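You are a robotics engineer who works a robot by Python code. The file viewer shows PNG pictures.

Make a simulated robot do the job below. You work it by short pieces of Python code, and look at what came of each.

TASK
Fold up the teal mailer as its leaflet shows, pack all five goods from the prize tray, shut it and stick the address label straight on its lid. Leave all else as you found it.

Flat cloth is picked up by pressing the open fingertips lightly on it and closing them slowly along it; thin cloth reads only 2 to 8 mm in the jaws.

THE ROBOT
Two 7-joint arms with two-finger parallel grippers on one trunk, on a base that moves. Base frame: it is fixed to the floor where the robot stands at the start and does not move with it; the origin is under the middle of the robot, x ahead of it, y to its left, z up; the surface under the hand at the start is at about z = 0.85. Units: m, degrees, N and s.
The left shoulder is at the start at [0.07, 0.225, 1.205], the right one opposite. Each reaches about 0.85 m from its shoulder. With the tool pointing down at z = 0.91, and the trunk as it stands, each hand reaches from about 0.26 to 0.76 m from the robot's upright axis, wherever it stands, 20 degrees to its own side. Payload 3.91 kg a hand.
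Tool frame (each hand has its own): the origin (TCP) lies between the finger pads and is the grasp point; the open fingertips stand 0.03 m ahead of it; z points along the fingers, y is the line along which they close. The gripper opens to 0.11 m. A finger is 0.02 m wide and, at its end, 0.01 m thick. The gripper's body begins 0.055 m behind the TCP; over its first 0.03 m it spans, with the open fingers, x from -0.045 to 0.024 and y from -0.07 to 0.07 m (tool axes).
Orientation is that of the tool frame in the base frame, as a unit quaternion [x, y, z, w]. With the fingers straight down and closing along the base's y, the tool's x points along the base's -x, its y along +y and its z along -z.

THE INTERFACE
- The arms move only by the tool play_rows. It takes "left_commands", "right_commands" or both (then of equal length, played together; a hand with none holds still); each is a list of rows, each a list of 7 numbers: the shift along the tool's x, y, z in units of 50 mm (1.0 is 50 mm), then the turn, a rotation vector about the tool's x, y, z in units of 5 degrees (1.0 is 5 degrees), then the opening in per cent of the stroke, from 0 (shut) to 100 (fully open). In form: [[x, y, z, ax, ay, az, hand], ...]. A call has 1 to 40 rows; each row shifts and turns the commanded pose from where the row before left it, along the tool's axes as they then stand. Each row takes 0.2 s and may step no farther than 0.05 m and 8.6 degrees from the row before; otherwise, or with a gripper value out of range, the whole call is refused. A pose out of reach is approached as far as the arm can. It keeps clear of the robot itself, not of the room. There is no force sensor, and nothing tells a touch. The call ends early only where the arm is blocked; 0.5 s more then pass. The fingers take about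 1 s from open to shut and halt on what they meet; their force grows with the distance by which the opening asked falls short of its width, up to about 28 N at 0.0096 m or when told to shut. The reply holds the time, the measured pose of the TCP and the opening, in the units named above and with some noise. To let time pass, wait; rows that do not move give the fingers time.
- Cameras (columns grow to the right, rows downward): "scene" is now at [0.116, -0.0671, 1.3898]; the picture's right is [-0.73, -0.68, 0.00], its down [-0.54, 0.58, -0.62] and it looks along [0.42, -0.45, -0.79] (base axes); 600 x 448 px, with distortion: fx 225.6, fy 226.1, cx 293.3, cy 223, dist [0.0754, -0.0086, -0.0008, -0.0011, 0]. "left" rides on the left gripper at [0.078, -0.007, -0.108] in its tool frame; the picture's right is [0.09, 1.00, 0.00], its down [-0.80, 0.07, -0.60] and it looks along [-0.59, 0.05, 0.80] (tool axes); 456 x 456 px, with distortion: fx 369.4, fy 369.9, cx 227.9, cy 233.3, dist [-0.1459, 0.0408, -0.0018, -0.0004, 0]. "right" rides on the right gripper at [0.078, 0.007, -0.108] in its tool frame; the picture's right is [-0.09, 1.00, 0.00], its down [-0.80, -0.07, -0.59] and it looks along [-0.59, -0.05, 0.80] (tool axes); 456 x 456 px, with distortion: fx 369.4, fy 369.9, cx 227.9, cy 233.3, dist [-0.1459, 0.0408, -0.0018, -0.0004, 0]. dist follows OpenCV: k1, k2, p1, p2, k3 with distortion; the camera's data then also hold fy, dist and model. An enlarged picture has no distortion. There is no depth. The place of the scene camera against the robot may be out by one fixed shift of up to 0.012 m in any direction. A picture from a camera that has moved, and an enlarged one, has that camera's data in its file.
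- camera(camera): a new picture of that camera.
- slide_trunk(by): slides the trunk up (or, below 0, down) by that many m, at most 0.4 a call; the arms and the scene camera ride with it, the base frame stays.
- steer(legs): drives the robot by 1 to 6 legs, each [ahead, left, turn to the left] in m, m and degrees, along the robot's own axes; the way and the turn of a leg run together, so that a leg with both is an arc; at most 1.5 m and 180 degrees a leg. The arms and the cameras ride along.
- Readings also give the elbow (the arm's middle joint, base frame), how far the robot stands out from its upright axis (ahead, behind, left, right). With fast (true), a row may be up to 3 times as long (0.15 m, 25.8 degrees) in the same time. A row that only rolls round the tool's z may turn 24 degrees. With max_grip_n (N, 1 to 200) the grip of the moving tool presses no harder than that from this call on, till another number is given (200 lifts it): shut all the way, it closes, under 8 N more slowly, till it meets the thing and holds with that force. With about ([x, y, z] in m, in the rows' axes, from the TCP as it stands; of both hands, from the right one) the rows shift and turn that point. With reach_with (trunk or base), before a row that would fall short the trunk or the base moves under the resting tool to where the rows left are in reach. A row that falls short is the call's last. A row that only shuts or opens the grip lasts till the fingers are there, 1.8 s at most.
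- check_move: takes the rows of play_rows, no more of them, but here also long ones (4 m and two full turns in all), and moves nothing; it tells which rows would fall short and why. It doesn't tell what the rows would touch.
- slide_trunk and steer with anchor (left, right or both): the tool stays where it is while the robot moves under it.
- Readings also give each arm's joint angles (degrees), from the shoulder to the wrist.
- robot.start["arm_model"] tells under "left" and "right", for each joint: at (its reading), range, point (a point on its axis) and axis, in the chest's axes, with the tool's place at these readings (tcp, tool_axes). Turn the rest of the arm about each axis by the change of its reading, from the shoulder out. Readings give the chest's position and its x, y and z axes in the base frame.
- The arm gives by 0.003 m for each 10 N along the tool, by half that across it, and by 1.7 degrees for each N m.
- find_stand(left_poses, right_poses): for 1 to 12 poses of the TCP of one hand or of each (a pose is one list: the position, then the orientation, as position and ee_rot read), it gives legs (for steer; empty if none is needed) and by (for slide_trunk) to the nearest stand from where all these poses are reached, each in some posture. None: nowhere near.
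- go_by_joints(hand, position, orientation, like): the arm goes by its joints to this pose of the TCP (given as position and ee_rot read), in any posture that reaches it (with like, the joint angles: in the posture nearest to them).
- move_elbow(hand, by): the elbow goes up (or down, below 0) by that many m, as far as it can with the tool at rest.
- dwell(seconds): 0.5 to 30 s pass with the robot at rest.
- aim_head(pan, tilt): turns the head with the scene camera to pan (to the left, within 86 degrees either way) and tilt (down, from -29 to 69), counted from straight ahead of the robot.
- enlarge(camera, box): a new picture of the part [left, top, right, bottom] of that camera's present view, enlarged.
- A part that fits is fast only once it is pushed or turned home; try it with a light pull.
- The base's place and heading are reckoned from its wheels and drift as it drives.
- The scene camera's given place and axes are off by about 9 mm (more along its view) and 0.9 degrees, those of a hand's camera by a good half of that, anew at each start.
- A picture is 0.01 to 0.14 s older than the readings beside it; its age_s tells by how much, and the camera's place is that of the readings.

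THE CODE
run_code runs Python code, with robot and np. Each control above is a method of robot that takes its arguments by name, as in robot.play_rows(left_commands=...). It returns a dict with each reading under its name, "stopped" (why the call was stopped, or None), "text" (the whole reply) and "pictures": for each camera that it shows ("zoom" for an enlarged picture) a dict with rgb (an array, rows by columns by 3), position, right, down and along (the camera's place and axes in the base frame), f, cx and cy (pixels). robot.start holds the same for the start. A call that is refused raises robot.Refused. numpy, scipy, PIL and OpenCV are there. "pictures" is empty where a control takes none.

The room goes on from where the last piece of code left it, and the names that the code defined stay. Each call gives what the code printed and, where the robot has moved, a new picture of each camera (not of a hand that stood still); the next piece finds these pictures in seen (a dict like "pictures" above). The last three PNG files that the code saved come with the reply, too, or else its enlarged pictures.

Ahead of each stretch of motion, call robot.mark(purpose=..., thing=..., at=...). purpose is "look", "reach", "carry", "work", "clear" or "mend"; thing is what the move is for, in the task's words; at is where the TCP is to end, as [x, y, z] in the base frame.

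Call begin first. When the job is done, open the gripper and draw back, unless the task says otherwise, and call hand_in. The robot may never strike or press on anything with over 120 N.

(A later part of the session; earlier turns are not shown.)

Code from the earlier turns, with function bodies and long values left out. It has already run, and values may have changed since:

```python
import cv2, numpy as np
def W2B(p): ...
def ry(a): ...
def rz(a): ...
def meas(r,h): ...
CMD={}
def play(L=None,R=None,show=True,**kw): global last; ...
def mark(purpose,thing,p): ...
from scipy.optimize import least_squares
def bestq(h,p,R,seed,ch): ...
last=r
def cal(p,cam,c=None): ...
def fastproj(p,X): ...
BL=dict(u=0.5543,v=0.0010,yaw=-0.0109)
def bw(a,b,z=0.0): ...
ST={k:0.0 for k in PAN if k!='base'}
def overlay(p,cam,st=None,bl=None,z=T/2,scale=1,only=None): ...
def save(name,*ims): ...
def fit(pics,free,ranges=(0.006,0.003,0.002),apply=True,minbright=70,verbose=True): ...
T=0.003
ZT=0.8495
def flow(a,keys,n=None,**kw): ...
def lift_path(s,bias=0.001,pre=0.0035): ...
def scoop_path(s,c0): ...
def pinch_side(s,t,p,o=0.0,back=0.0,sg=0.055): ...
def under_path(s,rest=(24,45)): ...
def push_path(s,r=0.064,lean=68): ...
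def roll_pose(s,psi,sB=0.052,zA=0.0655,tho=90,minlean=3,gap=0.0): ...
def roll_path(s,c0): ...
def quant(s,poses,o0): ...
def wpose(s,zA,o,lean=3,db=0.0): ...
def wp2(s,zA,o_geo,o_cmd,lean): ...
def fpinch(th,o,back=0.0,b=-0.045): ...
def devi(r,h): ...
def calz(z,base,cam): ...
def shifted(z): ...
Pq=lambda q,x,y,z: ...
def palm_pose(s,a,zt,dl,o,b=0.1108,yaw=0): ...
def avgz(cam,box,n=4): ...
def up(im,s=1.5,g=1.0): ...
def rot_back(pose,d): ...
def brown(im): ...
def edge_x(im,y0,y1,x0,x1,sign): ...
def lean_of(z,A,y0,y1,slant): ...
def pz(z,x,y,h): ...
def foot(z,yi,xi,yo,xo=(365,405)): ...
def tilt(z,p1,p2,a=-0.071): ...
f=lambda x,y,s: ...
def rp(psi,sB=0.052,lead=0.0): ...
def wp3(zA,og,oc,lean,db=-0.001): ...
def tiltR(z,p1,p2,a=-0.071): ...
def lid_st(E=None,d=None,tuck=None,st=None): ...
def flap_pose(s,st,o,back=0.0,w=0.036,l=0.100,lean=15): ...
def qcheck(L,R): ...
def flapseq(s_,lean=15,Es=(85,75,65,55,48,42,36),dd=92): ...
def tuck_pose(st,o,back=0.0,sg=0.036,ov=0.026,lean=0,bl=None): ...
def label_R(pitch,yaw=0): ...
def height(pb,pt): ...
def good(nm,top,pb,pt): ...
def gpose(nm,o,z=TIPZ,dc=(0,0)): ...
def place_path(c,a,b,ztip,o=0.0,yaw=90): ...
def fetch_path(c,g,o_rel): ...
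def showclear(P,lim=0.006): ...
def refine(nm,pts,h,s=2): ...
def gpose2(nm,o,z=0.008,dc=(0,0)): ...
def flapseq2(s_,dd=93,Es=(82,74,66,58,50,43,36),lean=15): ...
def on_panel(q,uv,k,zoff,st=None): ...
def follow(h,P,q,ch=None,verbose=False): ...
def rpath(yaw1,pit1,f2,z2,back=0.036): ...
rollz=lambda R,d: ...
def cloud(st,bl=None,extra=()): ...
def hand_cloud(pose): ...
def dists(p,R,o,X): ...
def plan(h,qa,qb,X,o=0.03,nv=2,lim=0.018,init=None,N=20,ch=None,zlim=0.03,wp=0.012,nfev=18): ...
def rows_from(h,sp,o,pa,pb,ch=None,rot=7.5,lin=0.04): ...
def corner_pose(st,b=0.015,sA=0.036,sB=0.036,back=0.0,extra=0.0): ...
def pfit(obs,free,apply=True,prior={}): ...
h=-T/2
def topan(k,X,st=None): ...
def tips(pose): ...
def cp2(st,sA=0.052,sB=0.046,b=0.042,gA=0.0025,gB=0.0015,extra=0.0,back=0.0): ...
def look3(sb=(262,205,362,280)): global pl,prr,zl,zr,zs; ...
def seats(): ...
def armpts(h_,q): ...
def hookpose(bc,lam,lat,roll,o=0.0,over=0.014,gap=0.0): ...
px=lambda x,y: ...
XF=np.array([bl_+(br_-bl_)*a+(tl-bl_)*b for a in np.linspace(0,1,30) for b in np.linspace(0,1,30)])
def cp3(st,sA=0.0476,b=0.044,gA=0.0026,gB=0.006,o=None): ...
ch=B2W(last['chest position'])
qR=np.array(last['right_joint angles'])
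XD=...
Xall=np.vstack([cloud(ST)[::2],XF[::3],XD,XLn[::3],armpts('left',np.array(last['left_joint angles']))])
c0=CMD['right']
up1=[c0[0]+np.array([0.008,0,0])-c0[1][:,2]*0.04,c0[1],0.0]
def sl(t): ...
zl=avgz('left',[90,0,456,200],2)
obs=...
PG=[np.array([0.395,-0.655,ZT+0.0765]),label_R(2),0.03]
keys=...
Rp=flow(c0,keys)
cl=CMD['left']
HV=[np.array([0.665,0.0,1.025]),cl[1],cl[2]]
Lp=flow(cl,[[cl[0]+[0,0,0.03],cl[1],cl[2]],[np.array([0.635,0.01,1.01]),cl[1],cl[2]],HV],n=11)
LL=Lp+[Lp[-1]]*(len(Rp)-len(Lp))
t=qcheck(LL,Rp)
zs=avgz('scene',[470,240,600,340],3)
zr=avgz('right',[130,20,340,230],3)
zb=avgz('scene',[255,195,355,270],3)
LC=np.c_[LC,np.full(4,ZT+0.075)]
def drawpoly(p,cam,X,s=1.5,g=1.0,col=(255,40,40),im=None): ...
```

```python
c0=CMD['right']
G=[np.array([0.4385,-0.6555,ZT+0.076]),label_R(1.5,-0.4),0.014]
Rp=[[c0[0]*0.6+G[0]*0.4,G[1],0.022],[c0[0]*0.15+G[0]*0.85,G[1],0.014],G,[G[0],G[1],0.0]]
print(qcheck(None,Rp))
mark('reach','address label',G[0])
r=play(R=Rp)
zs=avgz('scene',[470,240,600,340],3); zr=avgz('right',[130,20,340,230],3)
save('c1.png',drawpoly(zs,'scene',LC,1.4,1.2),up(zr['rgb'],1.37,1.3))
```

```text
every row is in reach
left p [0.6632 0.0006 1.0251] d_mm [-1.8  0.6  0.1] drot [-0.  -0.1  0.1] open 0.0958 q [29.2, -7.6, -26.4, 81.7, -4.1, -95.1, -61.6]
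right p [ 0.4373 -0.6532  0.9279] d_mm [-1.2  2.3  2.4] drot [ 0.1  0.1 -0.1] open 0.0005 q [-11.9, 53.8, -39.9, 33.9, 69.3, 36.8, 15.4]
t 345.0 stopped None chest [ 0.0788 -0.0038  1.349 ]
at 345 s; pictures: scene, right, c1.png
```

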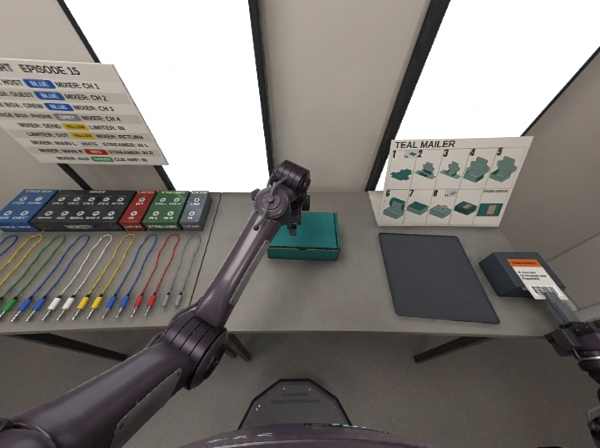

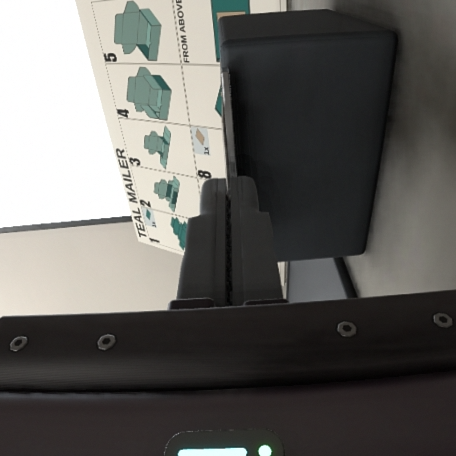

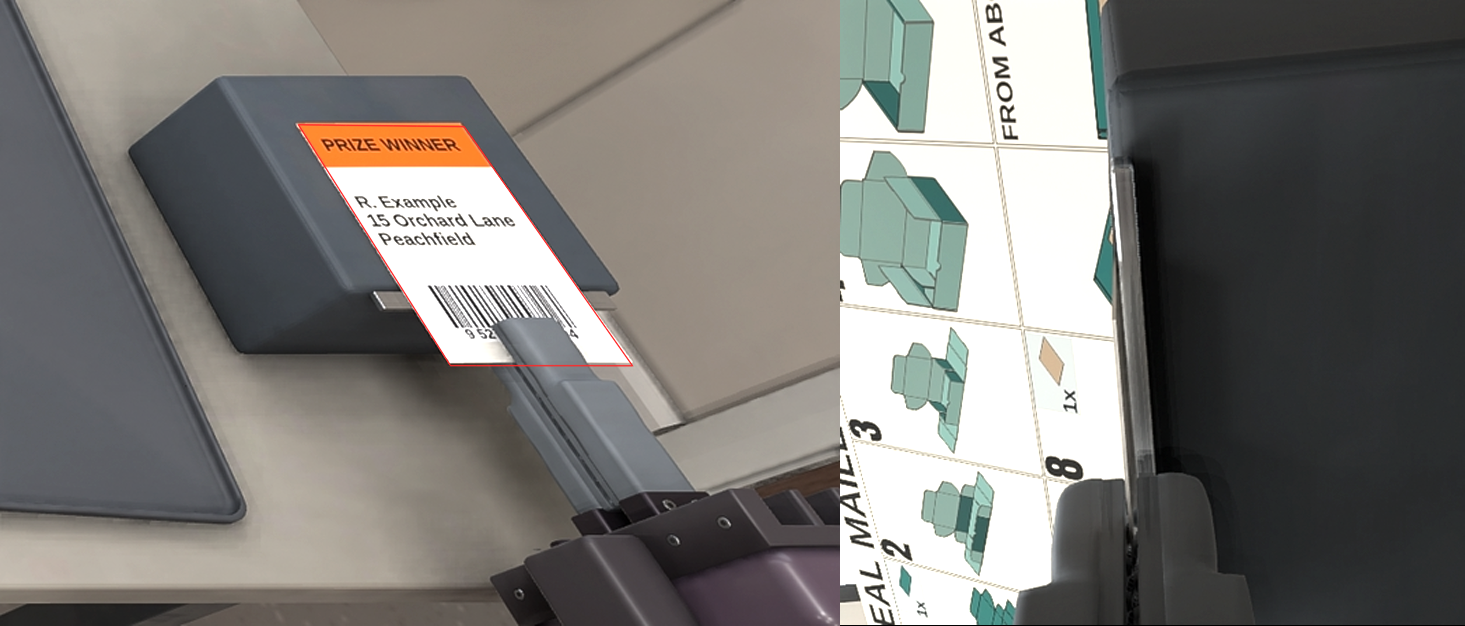

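```python
c0=CMD['right']; mG=meas(last,'right'); LH=(LC-mG[0])@mG[1]; print('label in hand',np.round(LH,4))
Rp=[[c0[0]+np.array(d),c0[1],0.0] for d in ([-0.004,0,0.004],[-0.010,0,0.012],[-0.015,0.002,0.024],[-0.018,0.005,0.036])]
print(qcheck(None,Rp))
mark('carry','address label',Rp[-1][0])
r=play(R=Rp)
zs=avgz('scene',[470,225,600,325],3); zr=avgz('right',[130,20,340,230],3)
m=meas(last,'right'); LW=LH@m[1].T+m[0]
save('c1.png',drawpoly(zs,'scene',LW,1.4,1.2),drawpoly(zr,'right',LW,1.37,1.0))
```

```text
label in hand [[-0.0368  0.0031  0.0134]
 [ 0.0387  0.003   0.0131]
 [ 0.0398 -0.0002  0.126 ]
 [-0.0363 -0.0001  0.1274]]
every row is in reach
left p [0.6634 0.0002 1.0251] d_mm [-1.6  0.2  0.1] drot [-0.  -0.1  0.1] open 0.0958 q [29.2, -7.7, -26.4, 81.7, -4.1, -95.1, -61.6]
right p [ 0.4199 -0.6483  0.9623] d_mm [-0.6  2.2  0.8] drot [ 0.2  0.1 -0.2] open 0.0004 q [-24.6, 65.4, -41.6, 50.7, 74.0, 23.7, 15.1]
t 346.3 stopped None chest [ 0.0788 -0.0044  1.3489]
at 346 s; pictures: scene, right, c1.png
```

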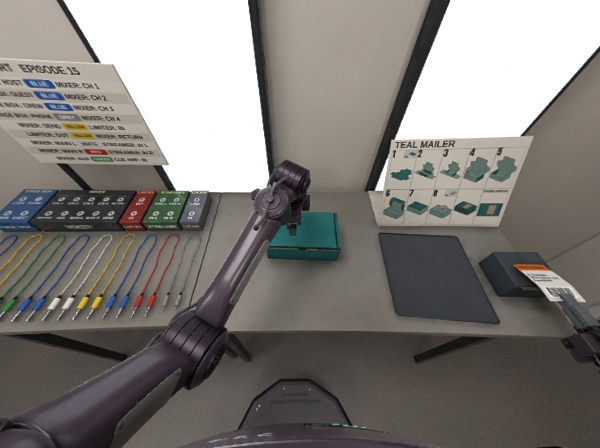

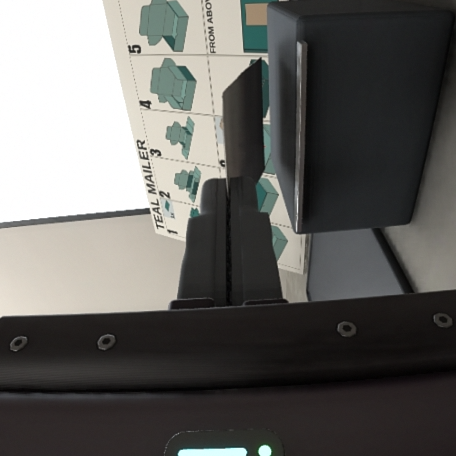

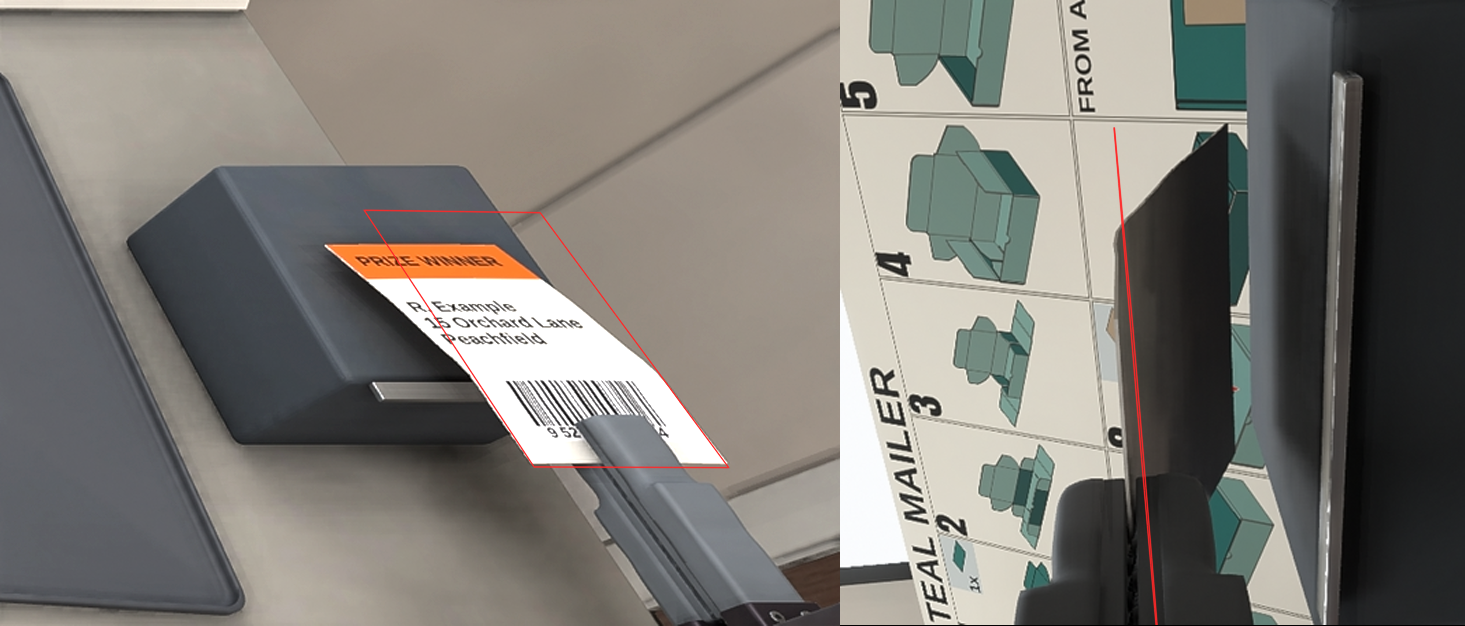

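```python
save('c1.png',up(zs['rgb'],2.0,0.9)); save('c2.png',up(zr['rgb'],2.0,1.8))
```

```text
at 346 s; pictures: c1.png, c2.png
```

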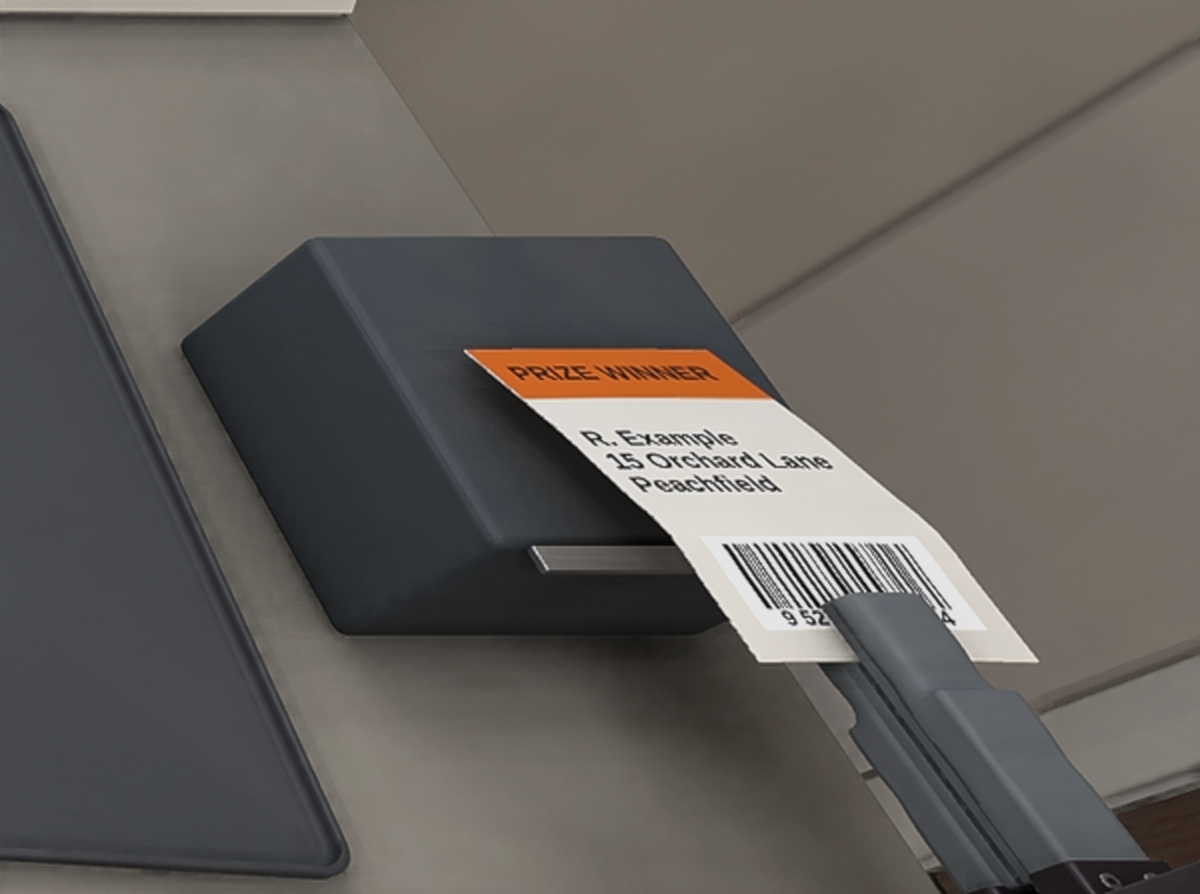

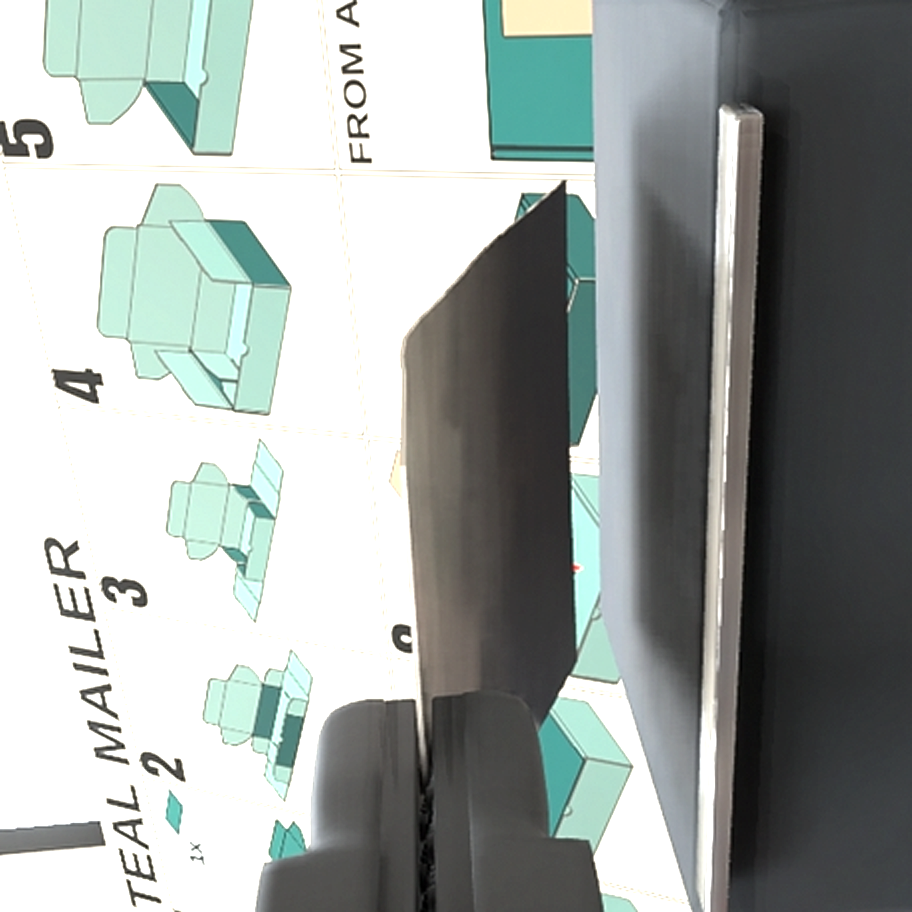

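```python
LWd,LLn=0.0762,0.1143
def labpts(x):
    x0,z0,psi,t0,t1,t2=x[:6]; pts=[np.zeros(2)]; a=0
    for t in (t0,t1,t2):
        a+=np.radians(t); pts.append(pts[-1]+LLn/3*np.array([np.sin(a),np.cos(a)]))
    out={}
    for i,p in enumerate(pts):
        for s,nm in((-1,'L'),(1,'R')): out[nm+str(i)]=ry(psi)@np.array([s*LWd/2,p[0],p[1]])+[x0,0,z0]
    return out
def labfit(ob,m,x0):
    def res(x,pr_=False):
        P=labpts(x); out=[]
        for cam,p,s,pts in ob:
            q=cal(p,cam); sh=x[6:9] if cam=='scene' else 0
            for k,px_,py_ in pts:
                uv,d=fastproj(q,W2B((m[0]+m[1]@P[k]+sh)[None])); e=(uv[0]-((np.array([px_,py_])+0.5)/s-0.5))*d[0]/q['f']*1000; out+=list(e*(0.3 if k[1] in '12' else 1))
                if pr_: print(cam,k,np.round(e,1))
        return np.r_[out,x[6:9]/0.002,x[3]/2]
    s=least_squares(res,x0,x_scale=[0.001,0.001,1,1,1,1,.001,.001,.001]); res(s.x,True); print(np.round(s.x,4)); return s.x
ob=[('scene',zs,2,[('L0',758,661),('R0',1039,662),('L3',464,350),('R3',709,350),('L1',658,527)]),('right',zr,2,[('R3',565,180),('L3',575,667),('R1',406,338)])]
xl=labfit(ob,m,[0.001,0.013,0,0,15,5,0,0,0]); print({k:np.round(v,4) for k,v in labpts(xl).items()})
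zl=avgz('left',[0,0,456,456],2); zb=avgz('scene',[255,195,355,270],3)
fit([('left',zl),('scene',zb)],['u','v','yaw'],ranges=(0.004,0.002),minbright=45,apply=False)
save('c1.png',overlay(zl,'left',scale=1.6,z=-T/2,only=['lid','front']),overlay(zb,'scene',scale=1.3,z=-T/2,only=['lid','front']))
```

```text
scene L0 [-0.1 -0.3]
scene R0 [0.  0.1]
scene L3 [ 0.2 -0.4]
scene R3 [-0.1  0.2]
scene L1 [2.5 0.9]
right R3 [ 0.  -0.2]
right L3 [0.1 0.5]
right R1 [-0.7  0.4]
[ 0.0001  0.0149  0.5124  0.5398  7.5228 18.794  -0.0008  0.0009 -0.0012]
{'L0': array([-0.038 ,  0.    ,  0.0153]), 'R0': array([0.0382, 0.    , 0.0146]), 'L1': array([-0.0377,  0.0004,  0.0534]), 'R1': array([0.0385, 0.0004, 0.0527]), 'L2': array([-0.0374,  0.0057,  0.0911]), 'R2': array([0.0388, 0.0057, 0.0904]), 'L3': array([-0.0371,  0.0229,  0.1251]), 'R3': array([0.0391, 0.0229, 0.1244])}
n [2, 26] rms mm 0.73 {'u': (0.6817, 0.0002), 'v': (-0.0335, 0.0003), 'yaw': (-0.0514, 0.0026)}
at 346 s; pictures: c1.png
```

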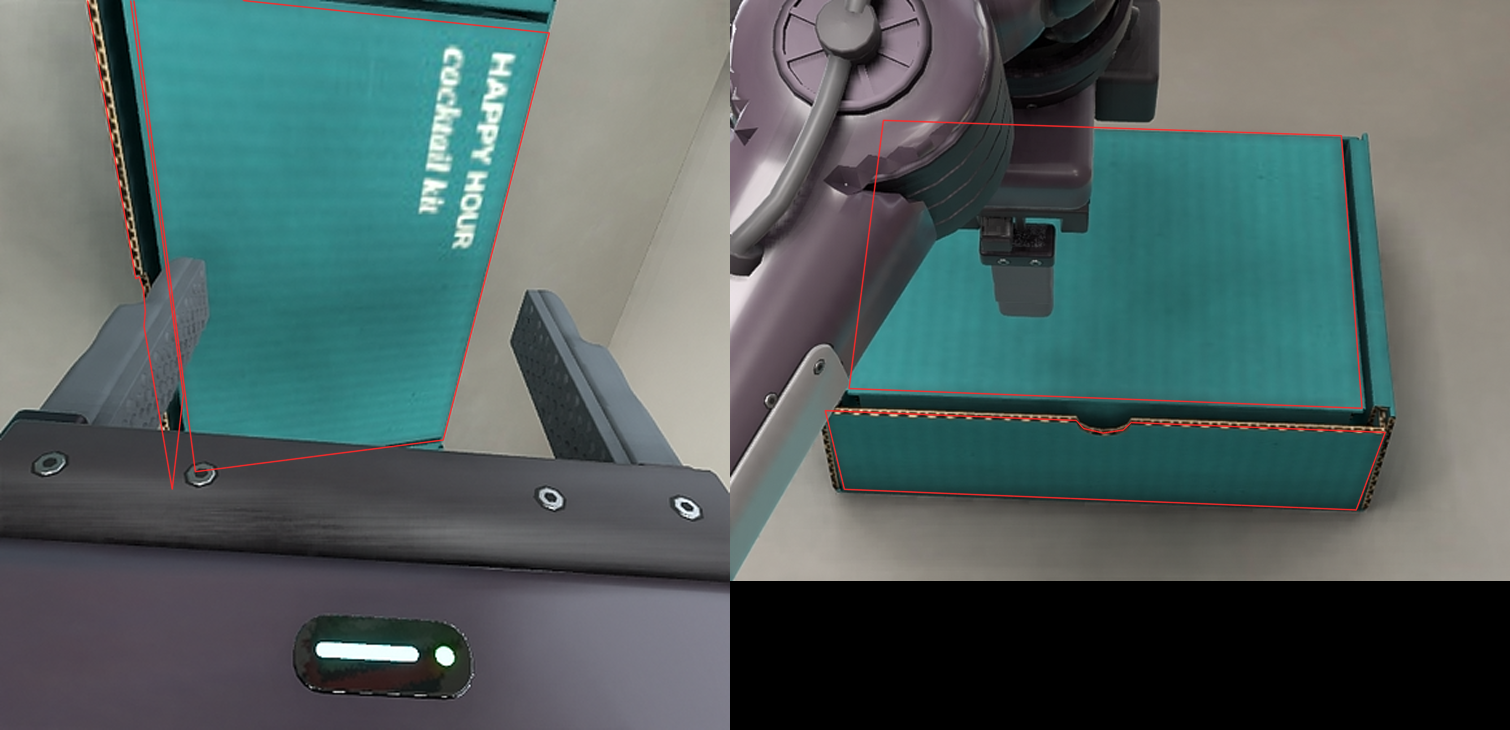

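```python
BL.update(u=0.6822,v=-0.0337,yaw=-0.055,dz=0.0003); ST.update(lid_st(E=-0.6,tuck=89))
yawd=np.degrees(BL['yaw'])
def laypose(a_tip,Hh,pitch=8,o=0.0,dyaw=0.0,db=0.0):
    R=label_R(pitch,yawd+0.5+dyaw); tip=bw(a_tip,-0.02+0.0008+db,0.0795+Hh); return [tip-R[:,2]*0.03,R,o]
HVR=laypose(-0.032,0.053)
P=labpts(xl); 
def tobox(X): 
    return (np.atleast_2d(X)-bw(0,0,0))@rz(yawd)
print(np.round(tobox(np.array([HVR[0]+HVR[1]@P[k] for k in('L0','R0','L3','R3')])),4))
c0=CMD['right']; qR=np.array(last['right_joint angles'])
keys=[[np.array([0.445,-0.56,0.985]),label_R(2,10),0.0],[np.array([0.54,-0.36,0.995]),label_R(4,14),0.0],[np.array([0.60,-0.16,0.995]),label_R(7,3),0.0],HVR]
Rp=flow(c0,keys,lin=0.04)
mg,qe=follow('right',Rp,qR,verbose=True)
cl=CMD['left']; RLp=cl[1]
HVL=[np.array([0.715,-0.015,1.04]),RLp,0.0]
Lp=flow(cl,[HVL],n=6); Lp=[cl]*(len(Rp)-9)+Lp+[HVL]*3
X=cloud(ST)
print([round(float(dists(*p,np.vstack([X,XD[XD[:,0]>0.48],XF]))[0].min()),3) for p in Rp])
print([round(float(dists(*a,hand_cloud(b))[0].min()),3) for a,b in zip(Lp,Rp)][-8:])
print('label low',[round(float(min((p[0]+p[1]@v)[2] for v in P.values())-ZT),3) for p in Rp])
print(qcheck(Lp,Rp))
for a_ in(0.04,0.0,-0.04):
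    print(bestq('left',bw(a_,-0.02,0.08)-RLp[:,2]*0.03,RLp,np.array(last['left_joint angles']),ch))
```

```text
[[-0.0469  0.0187  0.1345]
 [-0.0469 -0.0575  0.1346]
 [ 0.0586  0.0186  0.0966]
 [ 0.0586 -0.0576  0.0967]]
[-31.  65. -31.  57.  69.  29.   9.] 15
[-36.  67. -26.  65.  67.  29.   5.] 17
[-39.  70. -26.  71.  66.  29.   2.] 18
[-38.  73. -29.  76.  67.  26.  -1.] 17
[-35.  76. -35.  82.  67.  21.  -5.] 17
[-29.  78. -40.  88.  64.  18. -10.] 20
[-24.  78. -44.  93.  61.  15. -15.] 23
[-19.  76. -46.  97.  56.  12. -20.] 28
[-14.  74. -47. 100.  51.  10. -25.] 33
[-11.  70. -48. 103.  48.   6. -31.] 36
[ -8.  65. -49. 105.  45.   0. -38.] 39
[ -5.  58. -49. 107.  44.  -5. -44.] 37
[ -3.  51. -50. 107.  44.  -9. -51.] 37
[ -1.  43. -51. 106.  44. -12. -58.] 38
[  0.  35. -51. 104.  46. -14. -65.] 38
[  1.  28. -51. 101.  47. -15. -70.] 37
[  2.  20. -51.  97.  49. -14. -75.] 35
[  3.  14. -52.  93.  51. -13. -78.] 33
[  4.   9. -52.  89.  53. -12. -81.] 31
[0.044, 0.046, 0.05, 0.065, 0.085, 0.09, 0.082, 0.089, 0.101, 0.129, 0.156, 0.123, 0.091, 0.063, 0.049, 0.048, 0.046, 0.043, 0.041]
[0.212, 0.176, 0.145, 0.116, 0.093, 0.074, 0.059, 0.055]
label low [0.093, 0.1, 0.106, 0.109, 0.111, 0.113, 0.114, 0.114, 0.114, 0.113, 0.112, 0.111, 0.11, 0.109, 0.108, 0.106, 0.103, 0.1, 0.097]
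every row is in reach
(array([ 48.9232, -10.2995, -35.1344,  43.8891, -37.5198, -71.5654, -21.7877]), np.float64(12.700468378480249))
(array([ 36.6822,  -8.617 , -32.7557,  61.5516, -29.1624, -80.9739, -30.6108]), np.float64(14.38300026290836))
(array([ 27.2008,  -7.0127, -35.1126,  74.72  , -14.6924, -86.3641, -42.6958]), np.float64(15.987278915077681))
at 346 s; pictures: scene
```

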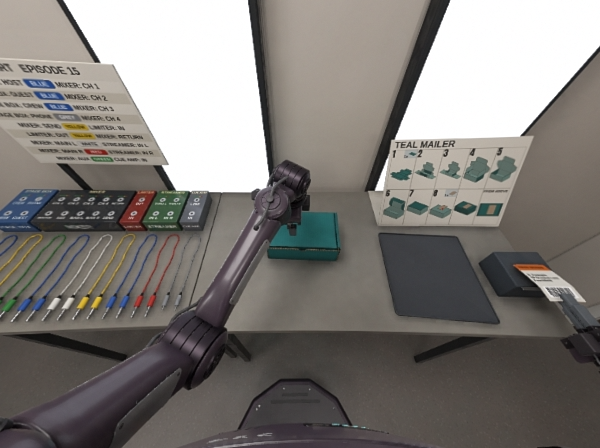

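```python
mark('carry','address label',HVR[0])
r=play(L=Lp,R=Rp)
m=meas(last,'right')
zl=avgz('left',[0,0,456,456],2); zb=avgz('scene',[255,195,355,270],4); zr=avgz('right',[100,0,400,300],2)
TG=np.array([bw(0.002+sa*LLn/2,-0.02+sb*LWd/2,0.0798) for sa,sb in((-1,1),(-1,-1),(1,-1),(1,1))])
save('c1.png',up(zl['rgb'],2.0)); save('c2.png',up(zr['rgb'],2.0)); save('c3.png',up(zb['rgb'],2.0))
```

```text
left p [ 0.7136 -0.0153  1.0386] d_mm [-1.4 -0.3 -1.4] drot [0.2 0.3 0.1] open 0.0002 q [40.0, -11.9, -24.3, 66.5, -4.3, -91.6, -62.0]
right p [ 0.6203 -0.0491  0.9854] d_mm [ 0.7  0.6 -0.8] drot [-0.1  0.2  0.2] open 0.0004 q [5.9, 11.4, -55.8, 90.4, 55.7, -14.3, -79.0]
t 351.3 stopped None chest [ 0.0796 -0.0026  1.3483]
at 351 s; pictures: scene, right, left, c1.png, c2.png, c3.png
```

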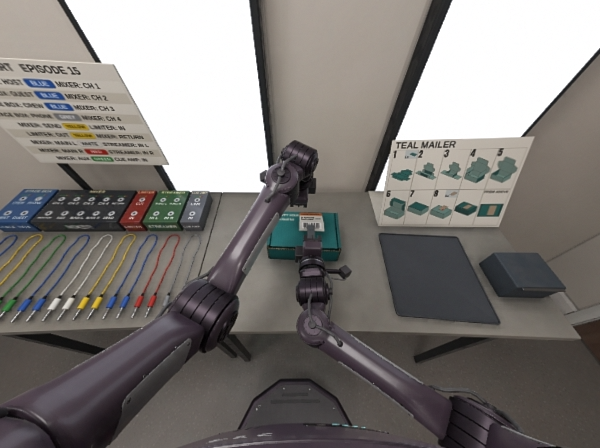

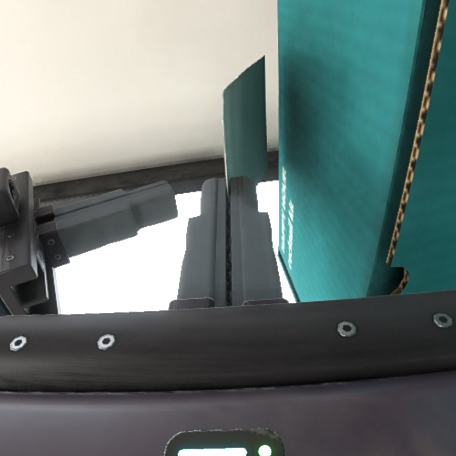

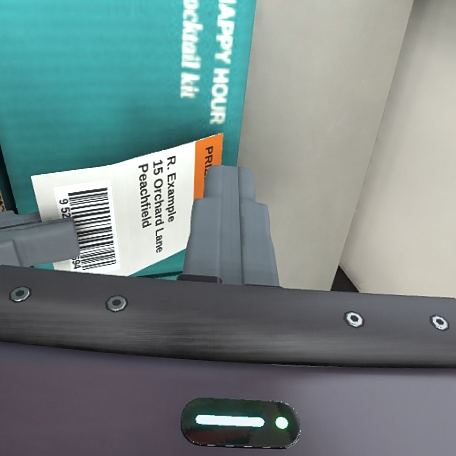

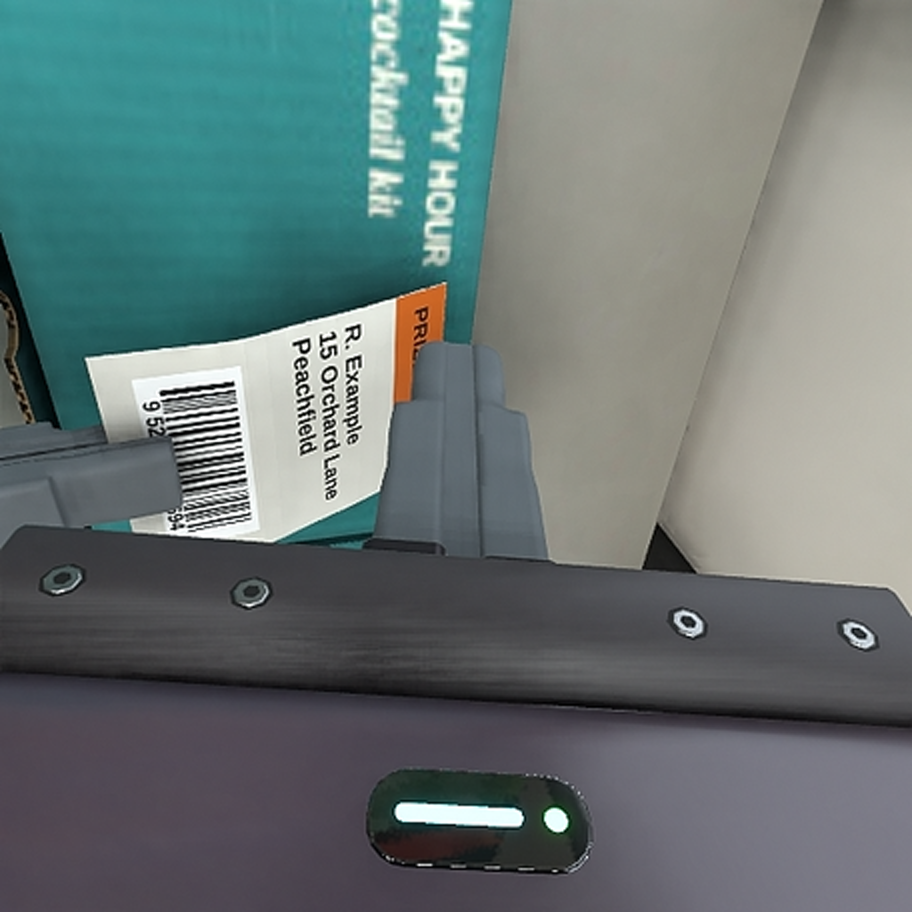

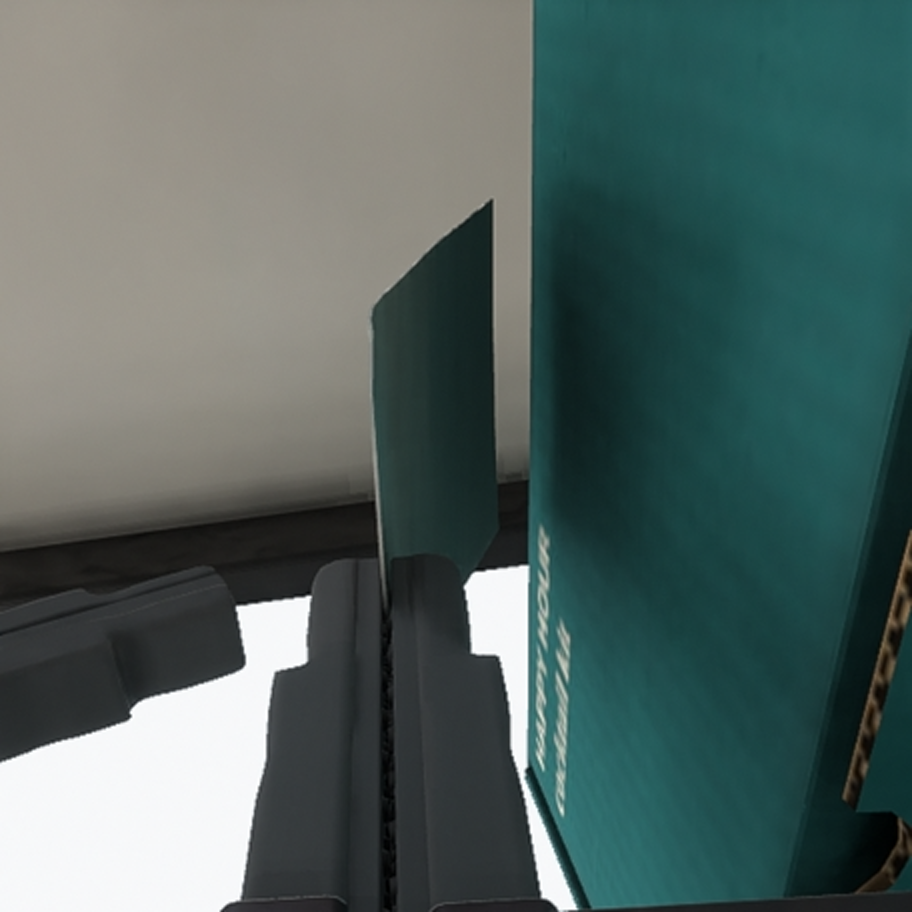

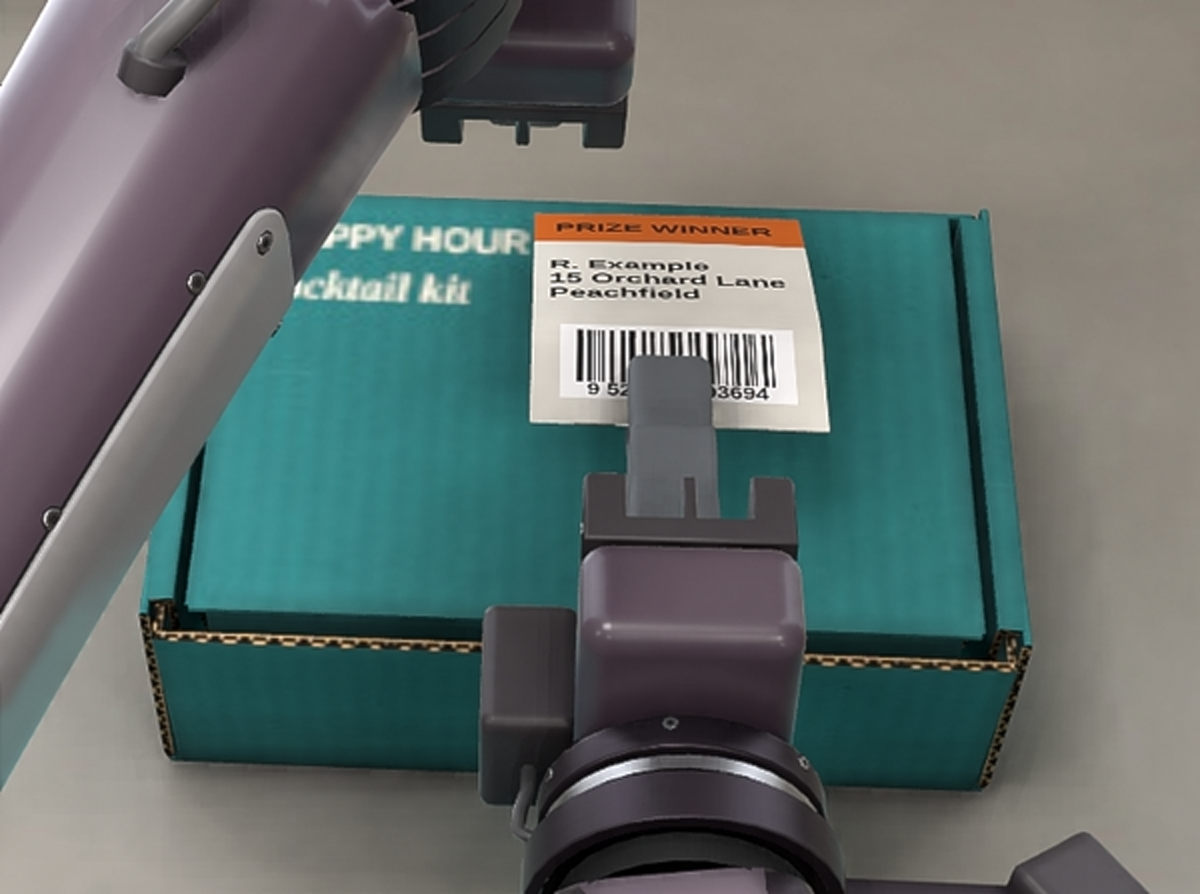

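```python
obs=[('scene',zb,2,[('lid',0.2935,0.1042,h,186,607),('lid',0.2935,-0.1042,h,982,638),('lid',0.1505,-0.1042,h,948,217),('base',-0.075,-0.115,0,983,789),('base',-0.075,0.115,0,172,758),('soR',0.075,-0.193,0,983,210),('soR',-0.075,-0.193,0,1027,648),('soL',-0.075,0.193,0,145,616)])]
st2,bl2=pfit(obs,['u','v','yaw','lid'],apply=False)
ob=[('scene',zb,2,[('L0',530,422),('R0',829,432),('L3',533,212),('R3',799,220)]),('right',zr,2,[('R3',493,200),('L3',498,528)]),('left',zl,2,[('L0',85,357),('L3',446,282)])]
xl=labfit(ob,m,xl); P=labpts(xl)
BLs=dict(BL); BL.update(bl2)
yawd=np.degrees(BL['yaw'])
Q=tobox(np.array([m[0]+m[1]@P[k] for k in('L0','R0','L3','R3')])); print(np.round(Q,4))
Qs=tobox(np.array([m[0]+m[1]@P[k]+xl[6:9] for k in('L0','R0','L3','R3')])); print(np.round(Qs,4))
print('yaw err',np.degrees(np.arctan2(Q[1,0]-Q[0,0],Q[0,1]-Q[1,1])),np.degrees(np.arctan2((Q[2,1]+Q[3,1]-Q[0,1]-Q[1,1]),(Q[2,0]+Q[3,0]-Q[0,0]-Q[1,0]))))
```

```text
scene lid 0.2935 0.1042 [1.2 0. ]
scene lid 0.2935 -0.1042 [-0.3 -0.2]
scene lid 0.1505 -0.1042 [-0.2 -0.5]
scene base -0.075 -0.115 [-0.6  0.9]
scene base -0.075 0.115 [0.1 0.7]
scene soR 0.075 -0.193 [0.1 0.4]
scene soR -0.075 -0.193 [-0.4 -0.2]
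scene soL -0.075 0.193 [ 0.5 -0.6]
{'u': (0.6814, 0.0006), 'v': (-0.034, 0.0004), 'yaw': (-0.0568, 0.0036), 'lid': (90.7623, 0.6619)}
scene L0 [-0.2  0.2]
scene R0 [ 0.6 -0.6]
scene L3 [-0.1  0.4]
scene R3 [-0.3 -0.3]
right R3 [-0.4 -2.2]
right L3 [-0.2  0.6]
left L0 [-0.4 -1.1]
left L3 [-0.2 -0.8]
[ 0.0033  0.0144  0.0181  0.      5.2707 27.4884 -0.0009 -0.0003 -0.0007]
[[-0.0465  0.0165  0.1338]
 [-0.0454 -0.0597  0.1339]
 [ 0.0571  0.0179  0.0946]
 [ 0.0582 -0.0583  0.0947]]
[[-0.0473  0.0162  0.133 ]
 [-0.0462 -0.06    0.1332]
 [ 0.0562  0.0176  0.0938]
 [ 0.0573 -0.0586  0.094 ]]
yaw err 0.822367680414866 0.7789949558531675
at 351 s; pictures: none, as the robot has not moved
```

```python
c0=CMD['right']; ea=rz(yawd)@np.array([1.,0,0]); eb=rz(yawd)@np.array([0,1.,0]); ez=np.array([0,0,1.])
far=m[0]+m[1]@((P['L3']+P['R3'])/2); Rz=rz(-0.6)
p1=far+Rz@(c0[0]-far)+ea*0.0015+eb*0.0002; R1=Rz@c0[1]
tip0=tobox(m[0]+m[1][:,2]*0.03)[0]; print(tip0); H0=tip0[2]-0.0795
Rp=[[p1+ea*da+ez*(Hh-H0),R1,0.0] for da,Hh in((0,0.046),(0,0.0385),(-0.0036,0.031),(-0.0060,0.025),(-0.0075,0.0205))]
X=cloud(ST); print([np.round(dists(*p,X)[0].min()-T/2,4) for p in Rp]); print(qcheck(None,Rp))
mark('carry','address label',Rp[-1][0])
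r=play(R=Rp)
m=meas(last,'right')
zl=avgz('left',[0,0,300,300],2); zb=avgz('scene',[255,195,355,270],4); zr=avgz('right',[100,0,400,300],2)
TG=np.array([bw(0.002+sa*LLn/2,-0.02+sb*LWd/2,0.0798) for sa,sb in((-1,1),(-1,-1),(1,-1),(1,1))])
save('c1.png',drawpoly(zl,'left',TG,1.6),drawpoly(zr,'right',TG,1.6,1.3)); save('c3.png',drawpoly(zb,'scene',TG,2.0))
```

```text
[-0.0305 -0.0181  0.1316]
[np.float64(0.0331), np.float64(0.0256), np.float64(0.0184), np.float64(0.0122), np.float64(0.0077)]
every row is in reach
left p [ 0.7137 -0.0152  1.0385] d_mm [-1.3 -0.2 -1.5] drot [0.2 0.3 0.1] open 0.0002 q [40.0, -11.9, -24.3, 66.5, -4.2, -91.6, -62.0]
right p [ 0.6133 -0.0468  0.9551] d_mm [-0.3  1.2  0.6] drot [-0.   0.3 -0. ] open 0.0004 q [5.1, 9.2, -56.1, 84.2, 56.3, -10.4, -76.0]
t 352.8 stopped None chest [ 0.0797 -0.0024  1.3483]
at 353 s; pictures: scene, right, c1.png, c3.png
```

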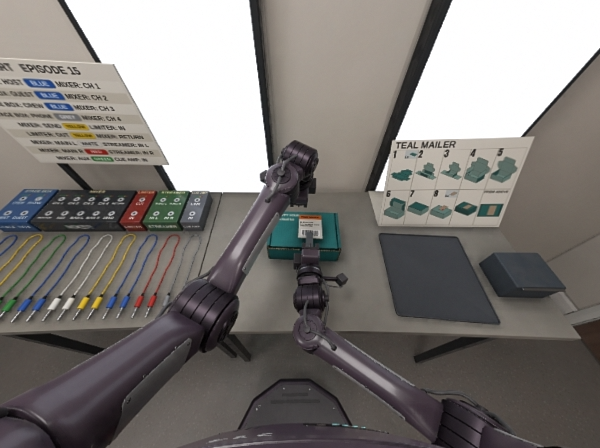

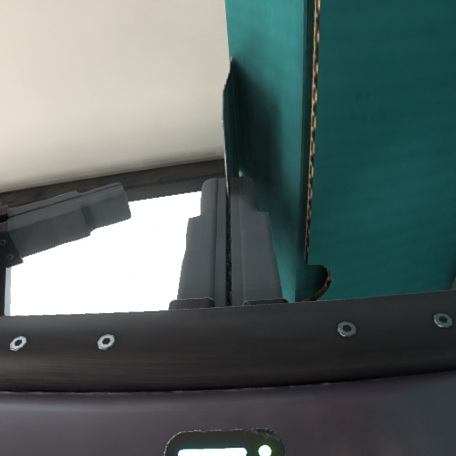

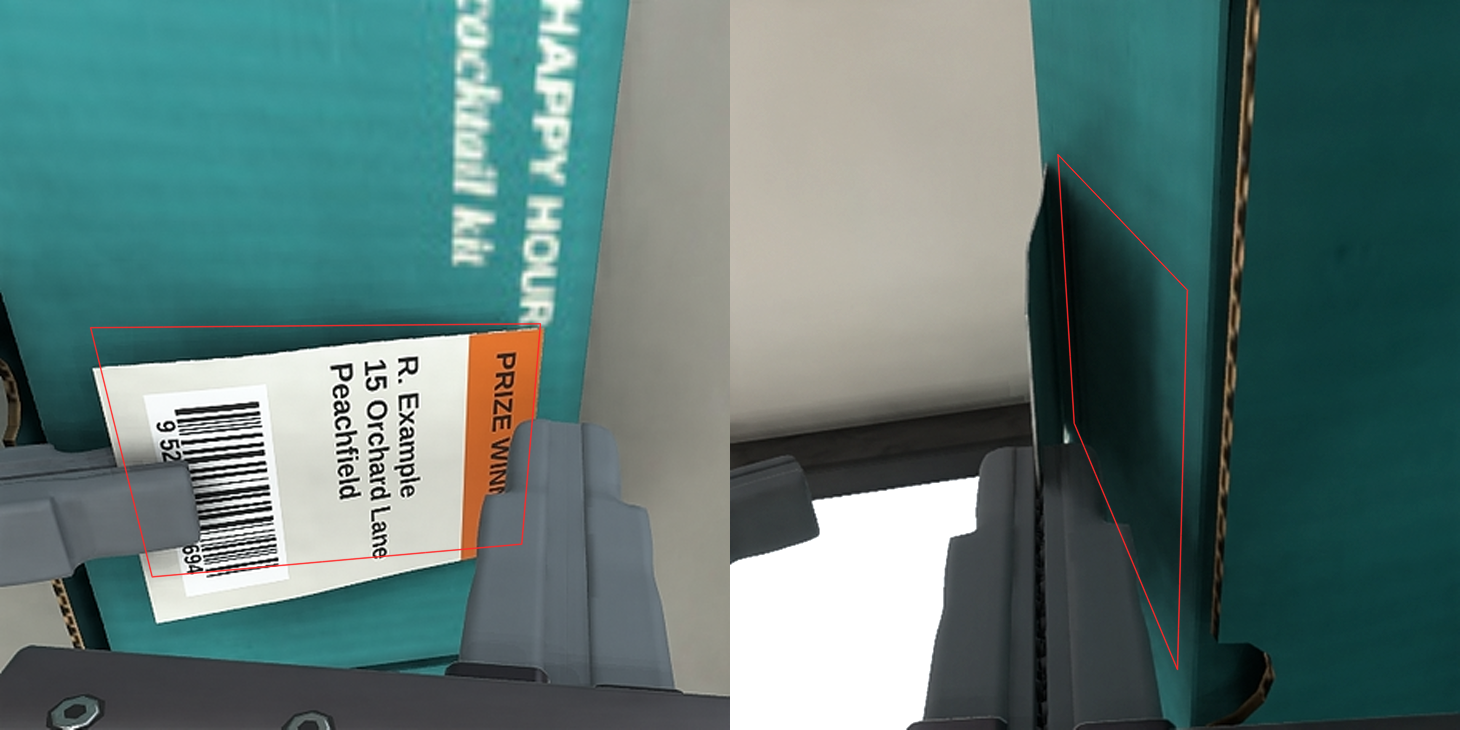

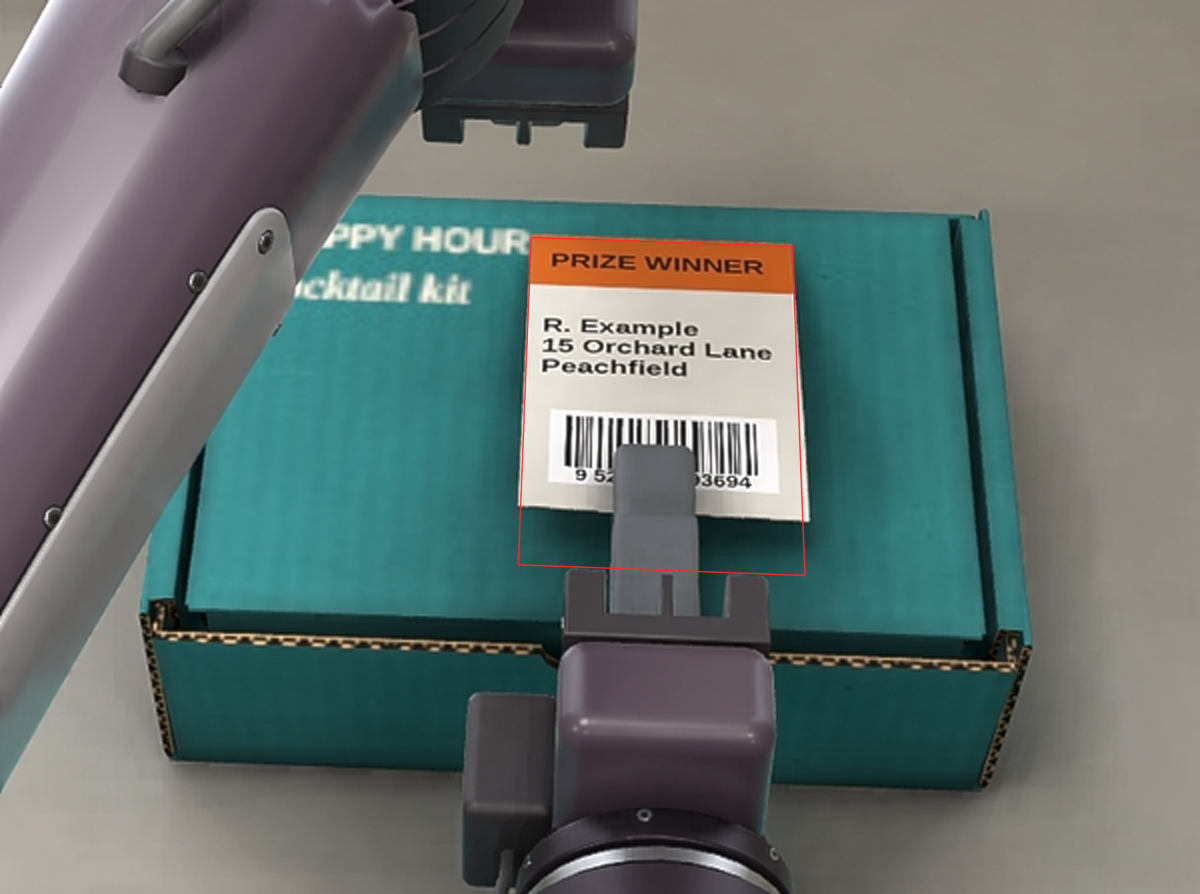

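```python
RLp=rz(yawd-np.degrees(np.arctan2(CMD['left'][1][1,1],CMD['left'][1][0,1])))@CMD['left'][1]
OFFL=np.array([-0.0012,0.0,-0.0005])
def dab(a,b,hgt):
    e=bw(a,b,0.0798+hgt); return [e-RLp@np.array([0,-0.009,0.03])-OFFL,RLp,0.0]
cl=CMD['left']; c0=CMD['right']
Lp=flow(cl,[dab(0.040,-0.018,0.03),dab(0.040,-0.02,0.008)],n=4)+[dab(0.040,-0.02,0.001),dab(0.040,-0.02,-0.003),dab(0.040,-0.02,-0.003)]
Rp=[c0]*3+[[c0[0]+ea*0.0007,c0[1],0.0]]+[[c0[0]+ea*0.0015,c0[1],0.0]]*3
XR=hand_cloud(list(m)); print([round(float(dists(*p,XR)[0].min()),3) for p in Lp])
t=qcheck(Lp,Rp); print(t)
if t.startswith('every'):
    mark('work','address label',Lp[-1][0])
    r=play(L=Lp,R=Rp)
    zl=avgz('left',[0,0,340,340],2); zb=avgz('scene',[255,195,355,270],4); zr=avgz('right',[100,0,400,300],2)
    save('c1.png',drawpoly(zl,'left',TG,1.6),drawpoly(zr,'right',TG,1.6,1.3)); save('c3.png',drawpoly(zb,'scene',TG,1.6))
```

```text
[0.07, 0.068, 0.05, 0.033, 0.028, 0.025, 0.025]
every row is in reach
left p [ 0.7199 -0.0556  0.9622] d_mm [-1.1  0.7  4.1] drot [0.1 0.1 0.1] open 0.0002 q [47.3, -12.5, -31.4, 44.9, -25.4, -74.9, -35.4]
right p [ 0.6155 -0.0471  0.9552] d_mm [0.4 1.  0.7] drot [-0.1  0.4  0. ] open 0.0004 q [5.4, 9.2, -55.9, 84.1, 56.0, -10.7, -75.9]
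t 355.1 stopped None chest [ 0.0807 -0.0022  1.3471]
at 355 s; pictures: scene, left, c1.png, c3.png
```

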